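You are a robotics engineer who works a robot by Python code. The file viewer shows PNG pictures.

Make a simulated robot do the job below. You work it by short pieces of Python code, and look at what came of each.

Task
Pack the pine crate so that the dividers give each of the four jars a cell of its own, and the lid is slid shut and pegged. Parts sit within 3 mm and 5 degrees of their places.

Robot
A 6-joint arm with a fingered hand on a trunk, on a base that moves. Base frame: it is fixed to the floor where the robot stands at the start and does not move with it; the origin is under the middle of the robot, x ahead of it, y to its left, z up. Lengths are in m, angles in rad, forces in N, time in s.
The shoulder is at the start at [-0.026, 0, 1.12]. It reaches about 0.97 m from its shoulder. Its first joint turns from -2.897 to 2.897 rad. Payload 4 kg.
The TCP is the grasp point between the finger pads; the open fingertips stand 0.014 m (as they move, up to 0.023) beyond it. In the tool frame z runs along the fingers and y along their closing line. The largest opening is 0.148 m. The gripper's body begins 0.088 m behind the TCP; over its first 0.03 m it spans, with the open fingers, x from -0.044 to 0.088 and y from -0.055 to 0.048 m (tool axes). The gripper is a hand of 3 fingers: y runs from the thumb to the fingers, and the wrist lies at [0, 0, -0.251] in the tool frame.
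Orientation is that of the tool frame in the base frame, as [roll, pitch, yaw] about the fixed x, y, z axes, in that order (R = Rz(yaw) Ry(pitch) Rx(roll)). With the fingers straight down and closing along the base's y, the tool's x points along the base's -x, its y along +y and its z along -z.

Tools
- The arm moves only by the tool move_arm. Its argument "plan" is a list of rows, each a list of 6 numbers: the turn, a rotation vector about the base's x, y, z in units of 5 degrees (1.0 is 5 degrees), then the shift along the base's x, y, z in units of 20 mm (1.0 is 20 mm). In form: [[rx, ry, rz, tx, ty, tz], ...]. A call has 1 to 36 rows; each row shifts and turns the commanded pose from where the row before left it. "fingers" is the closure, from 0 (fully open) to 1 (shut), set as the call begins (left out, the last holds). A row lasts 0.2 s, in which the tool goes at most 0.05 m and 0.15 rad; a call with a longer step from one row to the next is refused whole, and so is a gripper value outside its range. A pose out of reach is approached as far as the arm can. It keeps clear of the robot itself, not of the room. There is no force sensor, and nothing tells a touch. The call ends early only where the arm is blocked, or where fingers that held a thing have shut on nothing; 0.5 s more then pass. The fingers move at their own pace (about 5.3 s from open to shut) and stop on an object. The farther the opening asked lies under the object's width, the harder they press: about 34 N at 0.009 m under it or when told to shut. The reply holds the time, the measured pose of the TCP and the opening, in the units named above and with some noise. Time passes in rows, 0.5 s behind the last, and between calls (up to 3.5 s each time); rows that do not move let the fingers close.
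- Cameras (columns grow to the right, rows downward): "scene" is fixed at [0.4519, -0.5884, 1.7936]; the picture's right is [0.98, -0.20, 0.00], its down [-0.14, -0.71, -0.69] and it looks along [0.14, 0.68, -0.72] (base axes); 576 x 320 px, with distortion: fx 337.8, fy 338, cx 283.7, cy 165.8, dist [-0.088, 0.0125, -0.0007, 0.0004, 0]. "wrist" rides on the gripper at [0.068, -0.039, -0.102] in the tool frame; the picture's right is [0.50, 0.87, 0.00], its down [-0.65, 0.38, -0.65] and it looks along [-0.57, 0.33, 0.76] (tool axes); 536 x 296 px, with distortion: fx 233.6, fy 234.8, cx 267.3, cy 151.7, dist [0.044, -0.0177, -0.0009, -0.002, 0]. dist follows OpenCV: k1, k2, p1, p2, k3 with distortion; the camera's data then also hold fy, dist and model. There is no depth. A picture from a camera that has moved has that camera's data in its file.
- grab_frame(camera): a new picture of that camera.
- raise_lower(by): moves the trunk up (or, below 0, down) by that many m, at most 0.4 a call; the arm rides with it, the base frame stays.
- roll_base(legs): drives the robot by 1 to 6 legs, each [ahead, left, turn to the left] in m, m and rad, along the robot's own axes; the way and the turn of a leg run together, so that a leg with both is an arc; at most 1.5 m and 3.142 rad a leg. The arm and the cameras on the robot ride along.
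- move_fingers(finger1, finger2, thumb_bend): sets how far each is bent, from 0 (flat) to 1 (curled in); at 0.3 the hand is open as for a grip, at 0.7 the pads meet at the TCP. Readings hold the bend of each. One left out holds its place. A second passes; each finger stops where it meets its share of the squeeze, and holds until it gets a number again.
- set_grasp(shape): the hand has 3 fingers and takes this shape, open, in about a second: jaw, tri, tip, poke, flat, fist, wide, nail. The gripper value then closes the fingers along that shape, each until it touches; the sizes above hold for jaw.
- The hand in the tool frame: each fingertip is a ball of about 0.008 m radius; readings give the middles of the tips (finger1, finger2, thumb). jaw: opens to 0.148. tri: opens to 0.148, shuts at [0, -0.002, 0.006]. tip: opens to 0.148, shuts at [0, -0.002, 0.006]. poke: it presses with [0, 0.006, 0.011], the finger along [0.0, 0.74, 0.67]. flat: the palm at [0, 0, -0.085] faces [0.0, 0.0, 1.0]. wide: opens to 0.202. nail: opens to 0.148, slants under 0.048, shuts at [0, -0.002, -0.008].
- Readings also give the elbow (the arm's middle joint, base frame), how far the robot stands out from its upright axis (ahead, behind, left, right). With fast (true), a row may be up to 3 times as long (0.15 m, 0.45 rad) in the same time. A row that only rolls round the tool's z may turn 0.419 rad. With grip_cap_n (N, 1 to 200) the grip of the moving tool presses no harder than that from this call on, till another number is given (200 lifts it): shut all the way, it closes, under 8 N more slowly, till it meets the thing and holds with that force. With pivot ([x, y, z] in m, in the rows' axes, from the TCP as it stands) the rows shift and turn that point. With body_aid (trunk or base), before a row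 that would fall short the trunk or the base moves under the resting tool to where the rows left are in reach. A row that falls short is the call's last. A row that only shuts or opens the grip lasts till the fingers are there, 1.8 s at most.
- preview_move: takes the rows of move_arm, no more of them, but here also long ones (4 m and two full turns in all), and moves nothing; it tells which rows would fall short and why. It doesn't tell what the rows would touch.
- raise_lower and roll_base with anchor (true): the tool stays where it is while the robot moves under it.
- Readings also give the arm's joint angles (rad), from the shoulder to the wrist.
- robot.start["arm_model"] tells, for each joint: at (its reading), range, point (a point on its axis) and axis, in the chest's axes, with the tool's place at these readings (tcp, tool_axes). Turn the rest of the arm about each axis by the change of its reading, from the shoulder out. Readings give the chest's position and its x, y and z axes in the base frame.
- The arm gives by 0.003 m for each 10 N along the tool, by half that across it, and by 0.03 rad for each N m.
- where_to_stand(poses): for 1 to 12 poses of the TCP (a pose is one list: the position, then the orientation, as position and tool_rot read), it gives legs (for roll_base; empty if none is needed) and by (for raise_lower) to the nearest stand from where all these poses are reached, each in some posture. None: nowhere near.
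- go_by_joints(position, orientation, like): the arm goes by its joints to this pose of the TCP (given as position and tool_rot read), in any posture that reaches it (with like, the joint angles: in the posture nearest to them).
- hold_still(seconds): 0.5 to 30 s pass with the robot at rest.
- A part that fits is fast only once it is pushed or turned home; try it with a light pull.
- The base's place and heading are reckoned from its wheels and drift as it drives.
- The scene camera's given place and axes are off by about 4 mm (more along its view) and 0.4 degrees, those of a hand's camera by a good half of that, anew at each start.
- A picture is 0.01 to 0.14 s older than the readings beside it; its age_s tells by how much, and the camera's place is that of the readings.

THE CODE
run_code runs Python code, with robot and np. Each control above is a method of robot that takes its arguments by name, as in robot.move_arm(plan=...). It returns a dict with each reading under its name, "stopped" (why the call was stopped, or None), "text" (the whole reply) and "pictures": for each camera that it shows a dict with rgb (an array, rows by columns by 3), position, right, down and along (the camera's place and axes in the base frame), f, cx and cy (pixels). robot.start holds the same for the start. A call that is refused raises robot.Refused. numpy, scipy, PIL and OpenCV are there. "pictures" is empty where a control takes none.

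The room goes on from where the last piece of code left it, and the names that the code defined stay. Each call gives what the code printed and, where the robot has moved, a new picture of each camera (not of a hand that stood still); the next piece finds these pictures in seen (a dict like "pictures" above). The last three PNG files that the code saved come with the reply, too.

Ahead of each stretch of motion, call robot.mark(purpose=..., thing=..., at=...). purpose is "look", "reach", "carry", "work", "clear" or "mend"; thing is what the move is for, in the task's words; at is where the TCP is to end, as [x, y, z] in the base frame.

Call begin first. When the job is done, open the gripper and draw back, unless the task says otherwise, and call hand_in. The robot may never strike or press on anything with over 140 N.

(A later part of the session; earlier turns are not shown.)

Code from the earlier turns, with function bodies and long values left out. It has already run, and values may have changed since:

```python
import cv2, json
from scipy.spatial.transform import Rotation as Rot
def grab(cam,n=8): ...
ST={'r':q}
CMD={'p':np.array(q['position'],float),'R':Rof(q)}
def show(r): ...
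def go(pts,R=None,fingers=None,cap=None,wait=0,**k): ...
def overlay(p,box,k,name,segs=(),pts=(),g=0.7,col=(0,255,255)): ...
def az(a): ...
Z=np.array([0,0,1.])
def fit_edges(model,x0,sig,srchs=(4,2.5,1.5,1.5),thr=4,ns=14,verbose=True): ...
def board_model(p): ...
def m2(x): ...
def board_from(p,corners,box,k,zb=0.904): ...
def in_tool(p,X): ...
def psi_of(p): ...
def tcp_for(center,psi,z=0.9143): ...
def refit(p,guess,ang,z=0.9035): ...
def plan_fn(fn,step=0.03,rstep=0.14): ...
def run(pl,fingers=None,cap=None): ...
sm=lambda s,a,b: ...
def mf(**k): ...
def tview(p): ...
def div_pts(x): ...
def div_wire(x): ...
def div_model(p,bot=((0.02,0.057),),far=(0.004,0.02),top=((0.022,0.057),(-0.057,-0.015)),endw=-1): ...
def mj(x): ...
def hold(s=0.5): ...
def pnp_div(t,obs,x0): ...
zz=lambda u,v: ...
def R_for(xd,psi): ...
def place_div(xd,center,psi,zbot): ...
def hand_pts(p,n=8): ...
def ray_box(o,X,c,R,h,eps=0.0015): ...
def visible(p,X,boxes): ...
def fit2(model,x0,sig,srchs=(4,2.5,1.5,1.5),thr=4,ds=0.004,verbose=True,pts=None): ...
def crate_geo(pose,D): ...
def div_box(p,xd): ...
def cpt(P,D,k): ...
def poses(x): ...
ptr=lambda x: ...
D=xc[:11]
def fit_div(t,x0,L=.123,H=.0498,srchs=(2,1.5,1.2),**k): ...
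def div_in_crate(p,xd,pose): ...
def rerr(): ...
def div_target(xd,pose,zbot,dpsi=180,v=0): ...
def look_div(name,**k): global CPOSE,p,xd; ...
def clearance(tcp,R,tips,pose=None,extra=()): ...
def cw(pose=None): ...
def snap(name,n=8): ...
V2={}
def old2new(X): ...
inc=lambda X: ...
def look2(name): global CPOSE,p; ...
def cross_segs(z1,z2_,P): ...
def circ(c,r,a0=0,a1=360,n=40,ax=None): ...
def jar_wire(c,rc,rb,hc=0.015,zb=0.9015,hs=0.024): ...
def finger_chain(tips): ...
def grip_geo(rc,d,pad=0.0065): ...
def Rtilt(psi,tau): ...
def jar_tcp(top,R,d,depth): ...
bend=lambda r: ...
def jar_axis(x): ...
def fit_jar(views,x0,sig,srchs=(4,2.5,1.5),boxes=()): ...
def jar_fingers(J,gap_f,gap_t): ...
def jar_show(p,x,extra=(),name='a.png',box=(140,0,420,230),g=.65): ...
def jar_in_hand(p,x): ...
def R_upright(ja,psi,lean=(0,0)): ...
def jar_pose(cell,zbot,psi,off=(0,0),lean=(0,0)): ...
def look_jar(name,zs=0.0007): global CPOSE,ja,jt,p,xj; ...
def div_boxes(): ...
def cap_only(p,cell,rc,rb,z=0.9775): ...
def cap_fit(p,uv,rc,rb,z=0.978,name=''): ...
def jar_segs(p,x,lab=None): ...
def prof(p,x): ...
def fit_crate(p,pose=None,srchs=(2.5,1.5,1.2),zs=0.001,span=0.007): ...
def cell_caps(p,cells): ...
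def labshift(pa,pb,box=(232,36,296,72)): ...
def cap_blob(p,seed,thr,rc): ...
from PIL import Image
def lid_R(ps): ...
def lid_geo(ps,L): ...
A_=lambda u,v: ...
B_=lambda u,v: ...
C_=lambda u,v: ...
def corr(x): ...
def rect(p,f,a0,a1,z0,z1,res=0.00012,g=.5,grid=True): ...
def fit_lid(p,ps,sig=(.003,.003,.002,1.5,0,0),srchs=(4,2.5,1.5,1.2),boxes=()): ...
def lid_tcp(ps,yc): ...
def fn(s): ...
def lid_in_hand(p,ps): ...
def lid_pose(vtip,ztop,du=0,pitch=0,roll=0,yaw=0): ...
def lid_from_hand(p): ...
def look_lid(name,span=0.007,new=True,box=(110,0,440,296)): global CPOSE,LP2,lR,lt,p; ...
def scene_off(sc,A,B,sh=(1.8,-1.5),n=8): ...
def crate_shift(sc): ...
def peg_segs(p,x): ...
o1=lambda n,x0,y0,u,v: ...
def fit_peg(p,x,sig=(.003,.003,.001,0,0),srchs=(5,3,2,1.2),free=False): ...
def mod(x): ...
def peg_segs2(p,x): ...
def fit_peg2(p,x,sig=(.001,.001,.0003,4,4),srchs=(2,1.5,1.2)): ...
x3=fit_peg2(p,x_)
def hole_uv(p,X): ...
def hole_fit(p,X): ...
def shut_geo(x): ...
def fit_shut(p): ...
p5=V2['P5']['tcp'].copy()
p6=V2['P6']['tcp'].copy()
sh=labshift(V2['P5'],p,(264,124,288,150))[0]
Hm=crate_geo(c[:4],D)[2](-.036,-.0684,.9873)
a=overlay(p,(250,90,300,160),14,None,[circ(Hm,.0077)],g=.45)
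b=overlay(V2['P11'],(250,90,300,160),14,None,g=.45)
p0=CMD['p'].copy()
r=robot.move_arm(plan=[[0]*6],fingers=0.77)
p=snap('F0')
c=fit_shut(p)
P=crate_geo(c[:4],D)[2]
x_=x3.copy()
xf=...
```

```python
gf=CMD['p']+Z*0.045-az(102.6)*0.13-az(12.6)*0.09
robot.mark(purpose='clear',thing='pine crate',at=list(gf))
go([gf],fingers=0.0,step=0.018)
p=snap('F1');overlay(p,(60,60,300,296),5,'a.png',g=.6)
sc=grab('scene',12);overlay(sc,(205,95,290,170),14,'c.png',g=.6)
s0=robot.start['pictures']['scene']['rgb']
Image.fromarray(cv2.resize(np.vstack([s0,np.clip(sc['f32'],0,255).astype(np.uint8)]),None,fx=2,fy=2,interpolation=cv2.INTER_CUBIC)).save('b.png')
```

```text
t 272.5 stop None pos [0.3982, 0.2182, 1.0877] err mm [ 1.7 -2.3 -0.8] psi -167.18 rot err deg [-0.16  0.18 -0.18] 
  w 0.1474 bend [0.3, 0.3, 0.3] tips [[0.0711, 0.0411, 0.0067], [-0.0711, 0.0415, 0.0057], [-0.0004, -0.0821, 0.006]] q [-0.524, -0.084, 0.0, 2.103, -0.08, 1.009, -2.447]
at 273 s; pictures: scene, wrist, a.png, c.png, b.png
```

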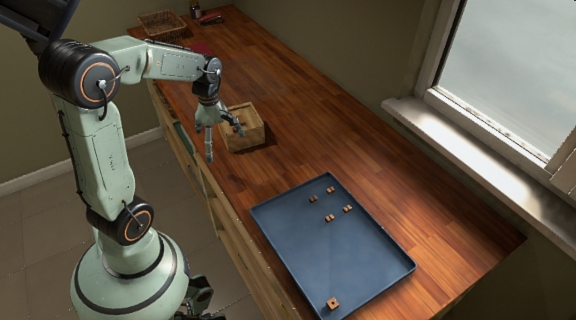

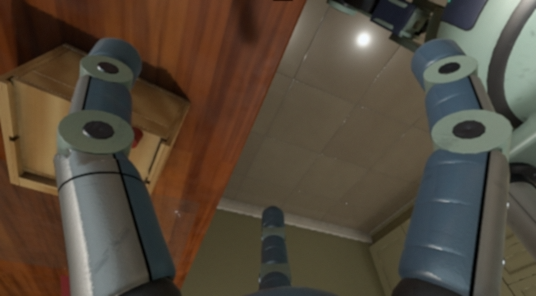

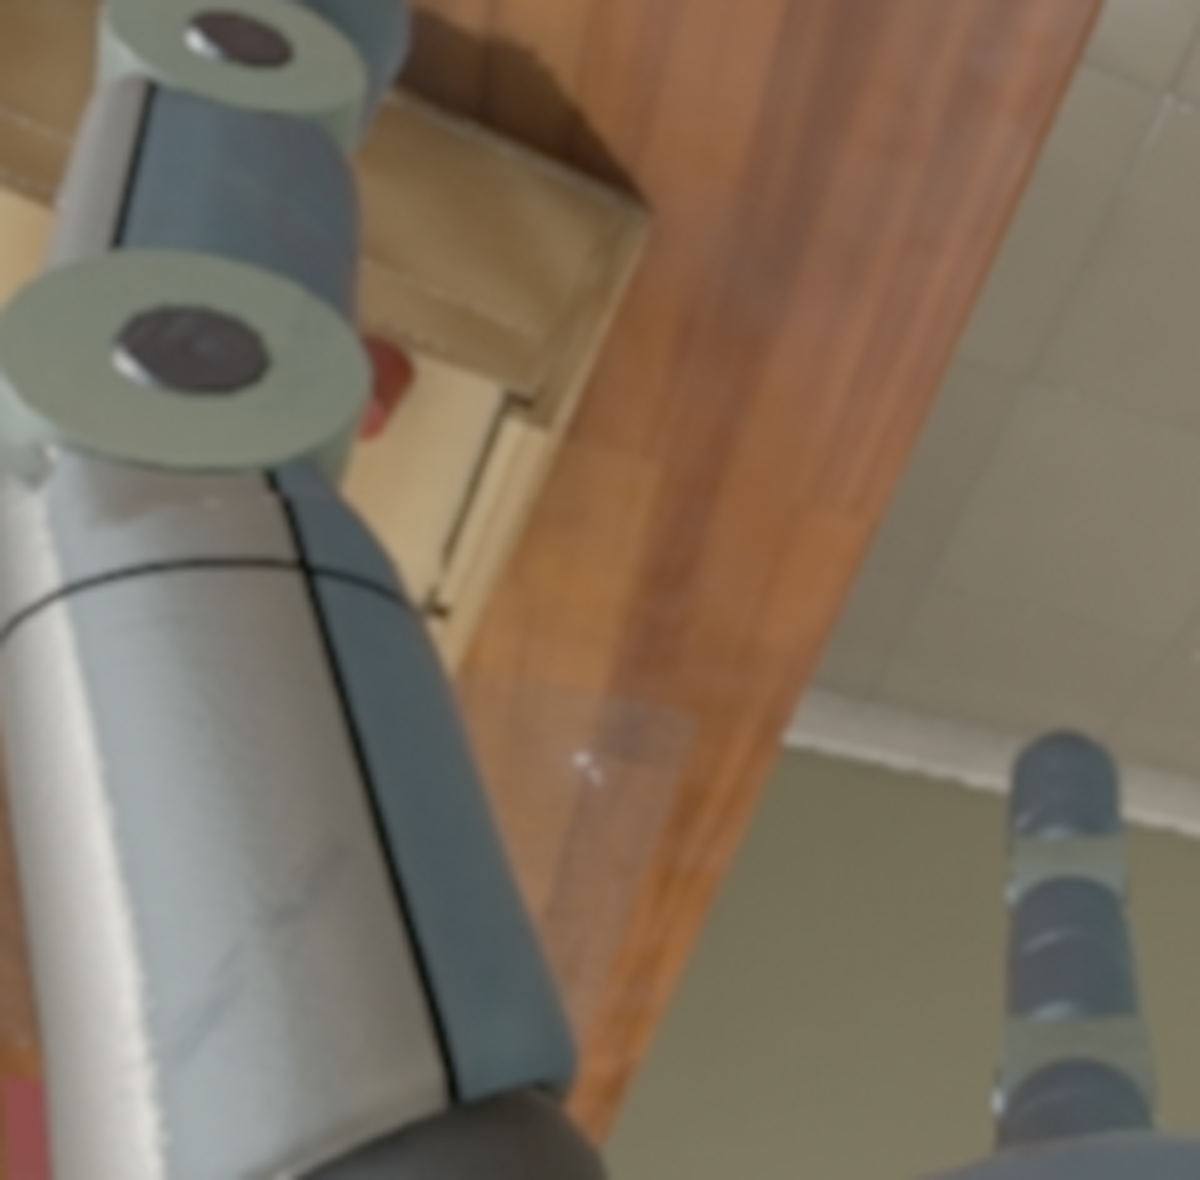

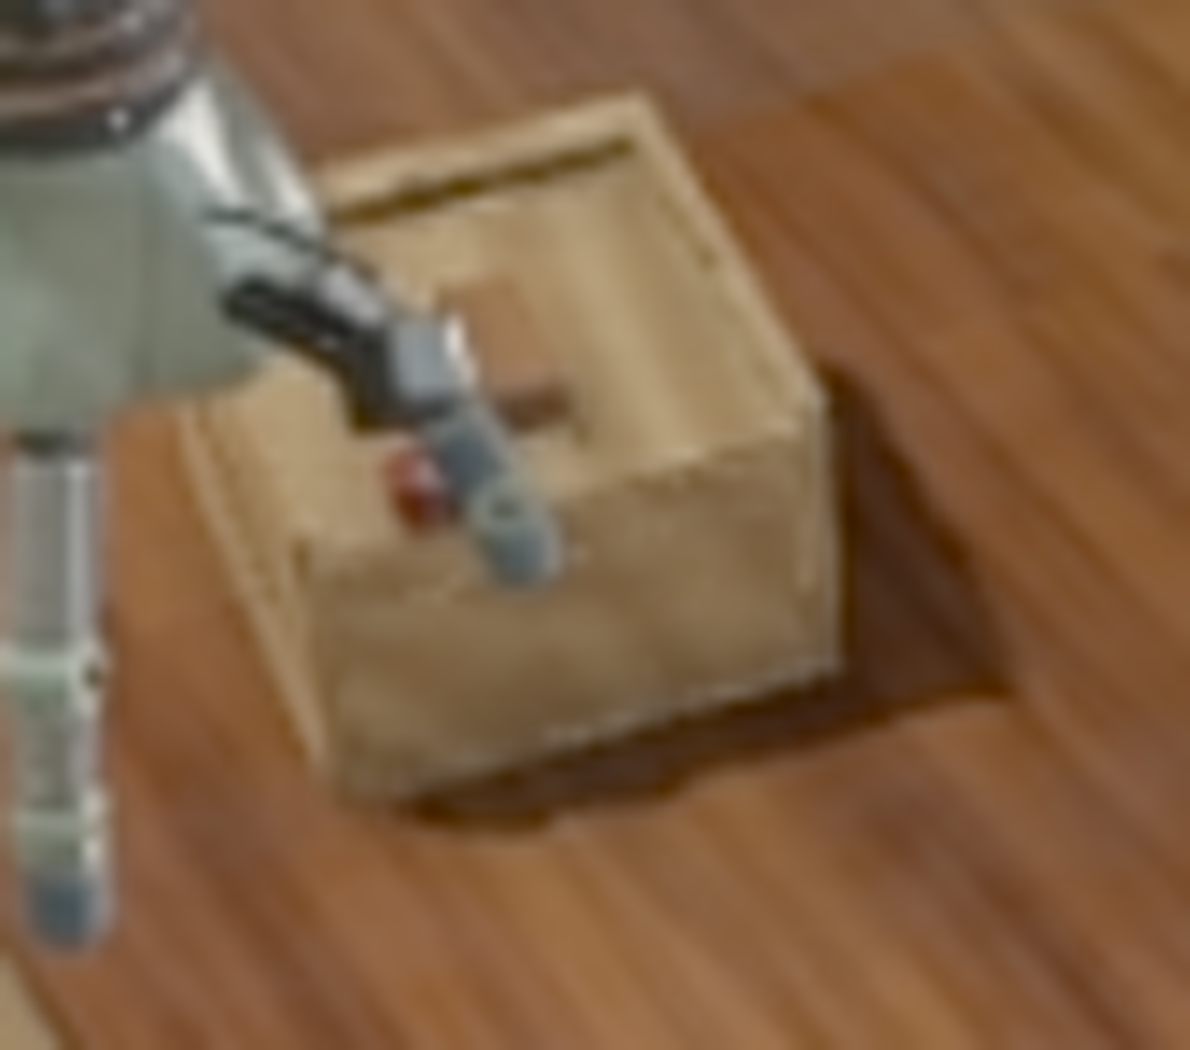

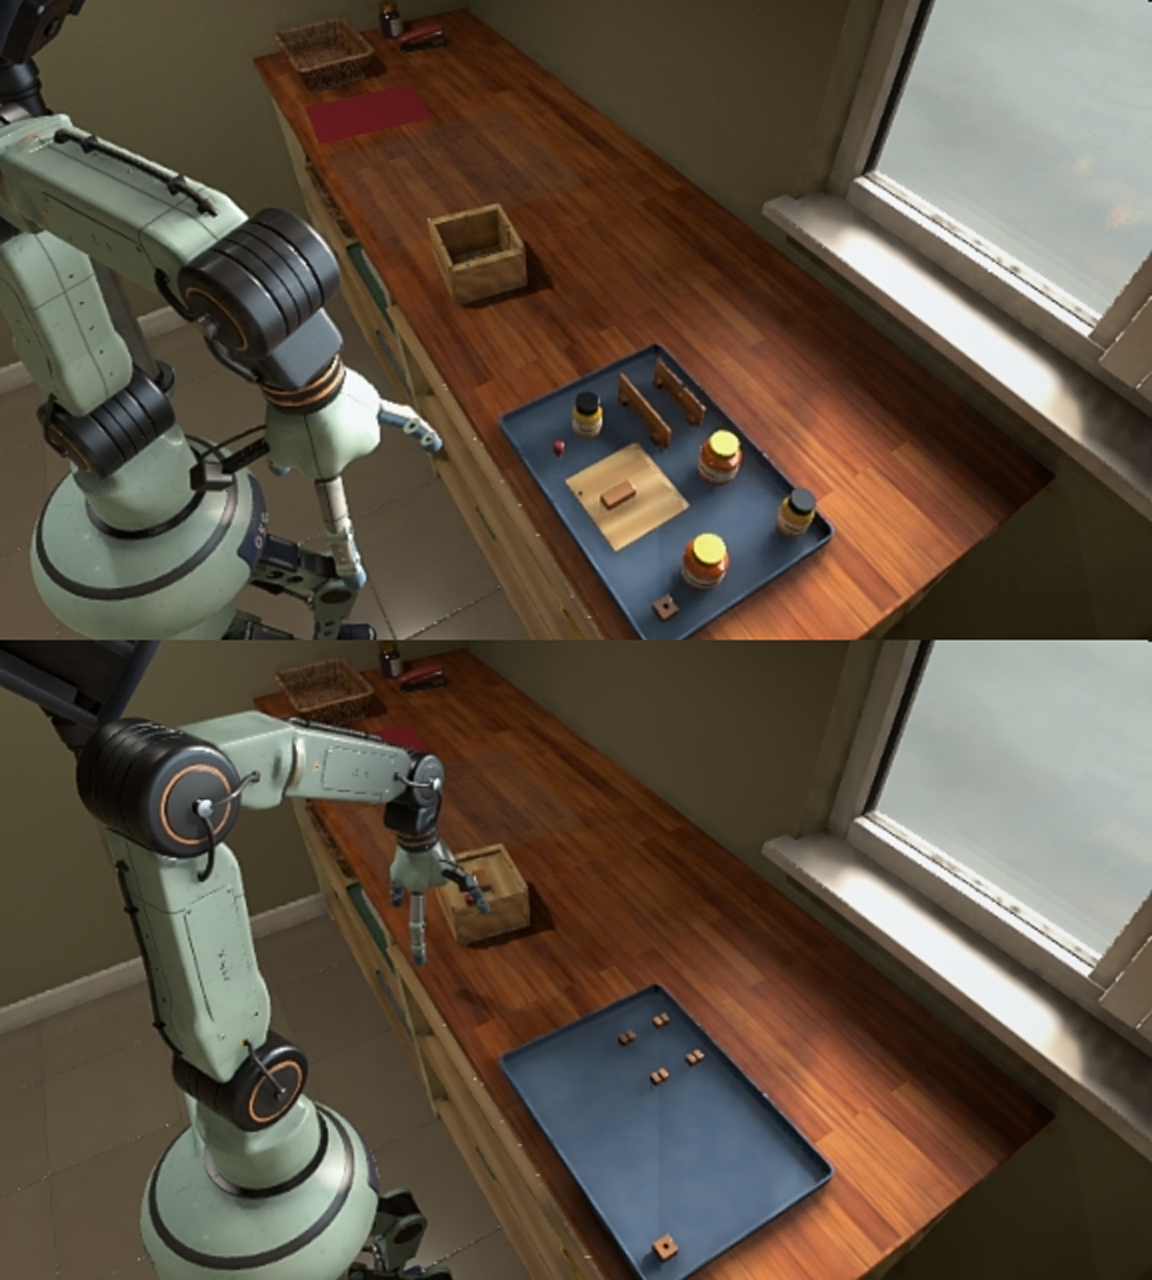

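Request:
hand_in()

```text
Handed in.
```

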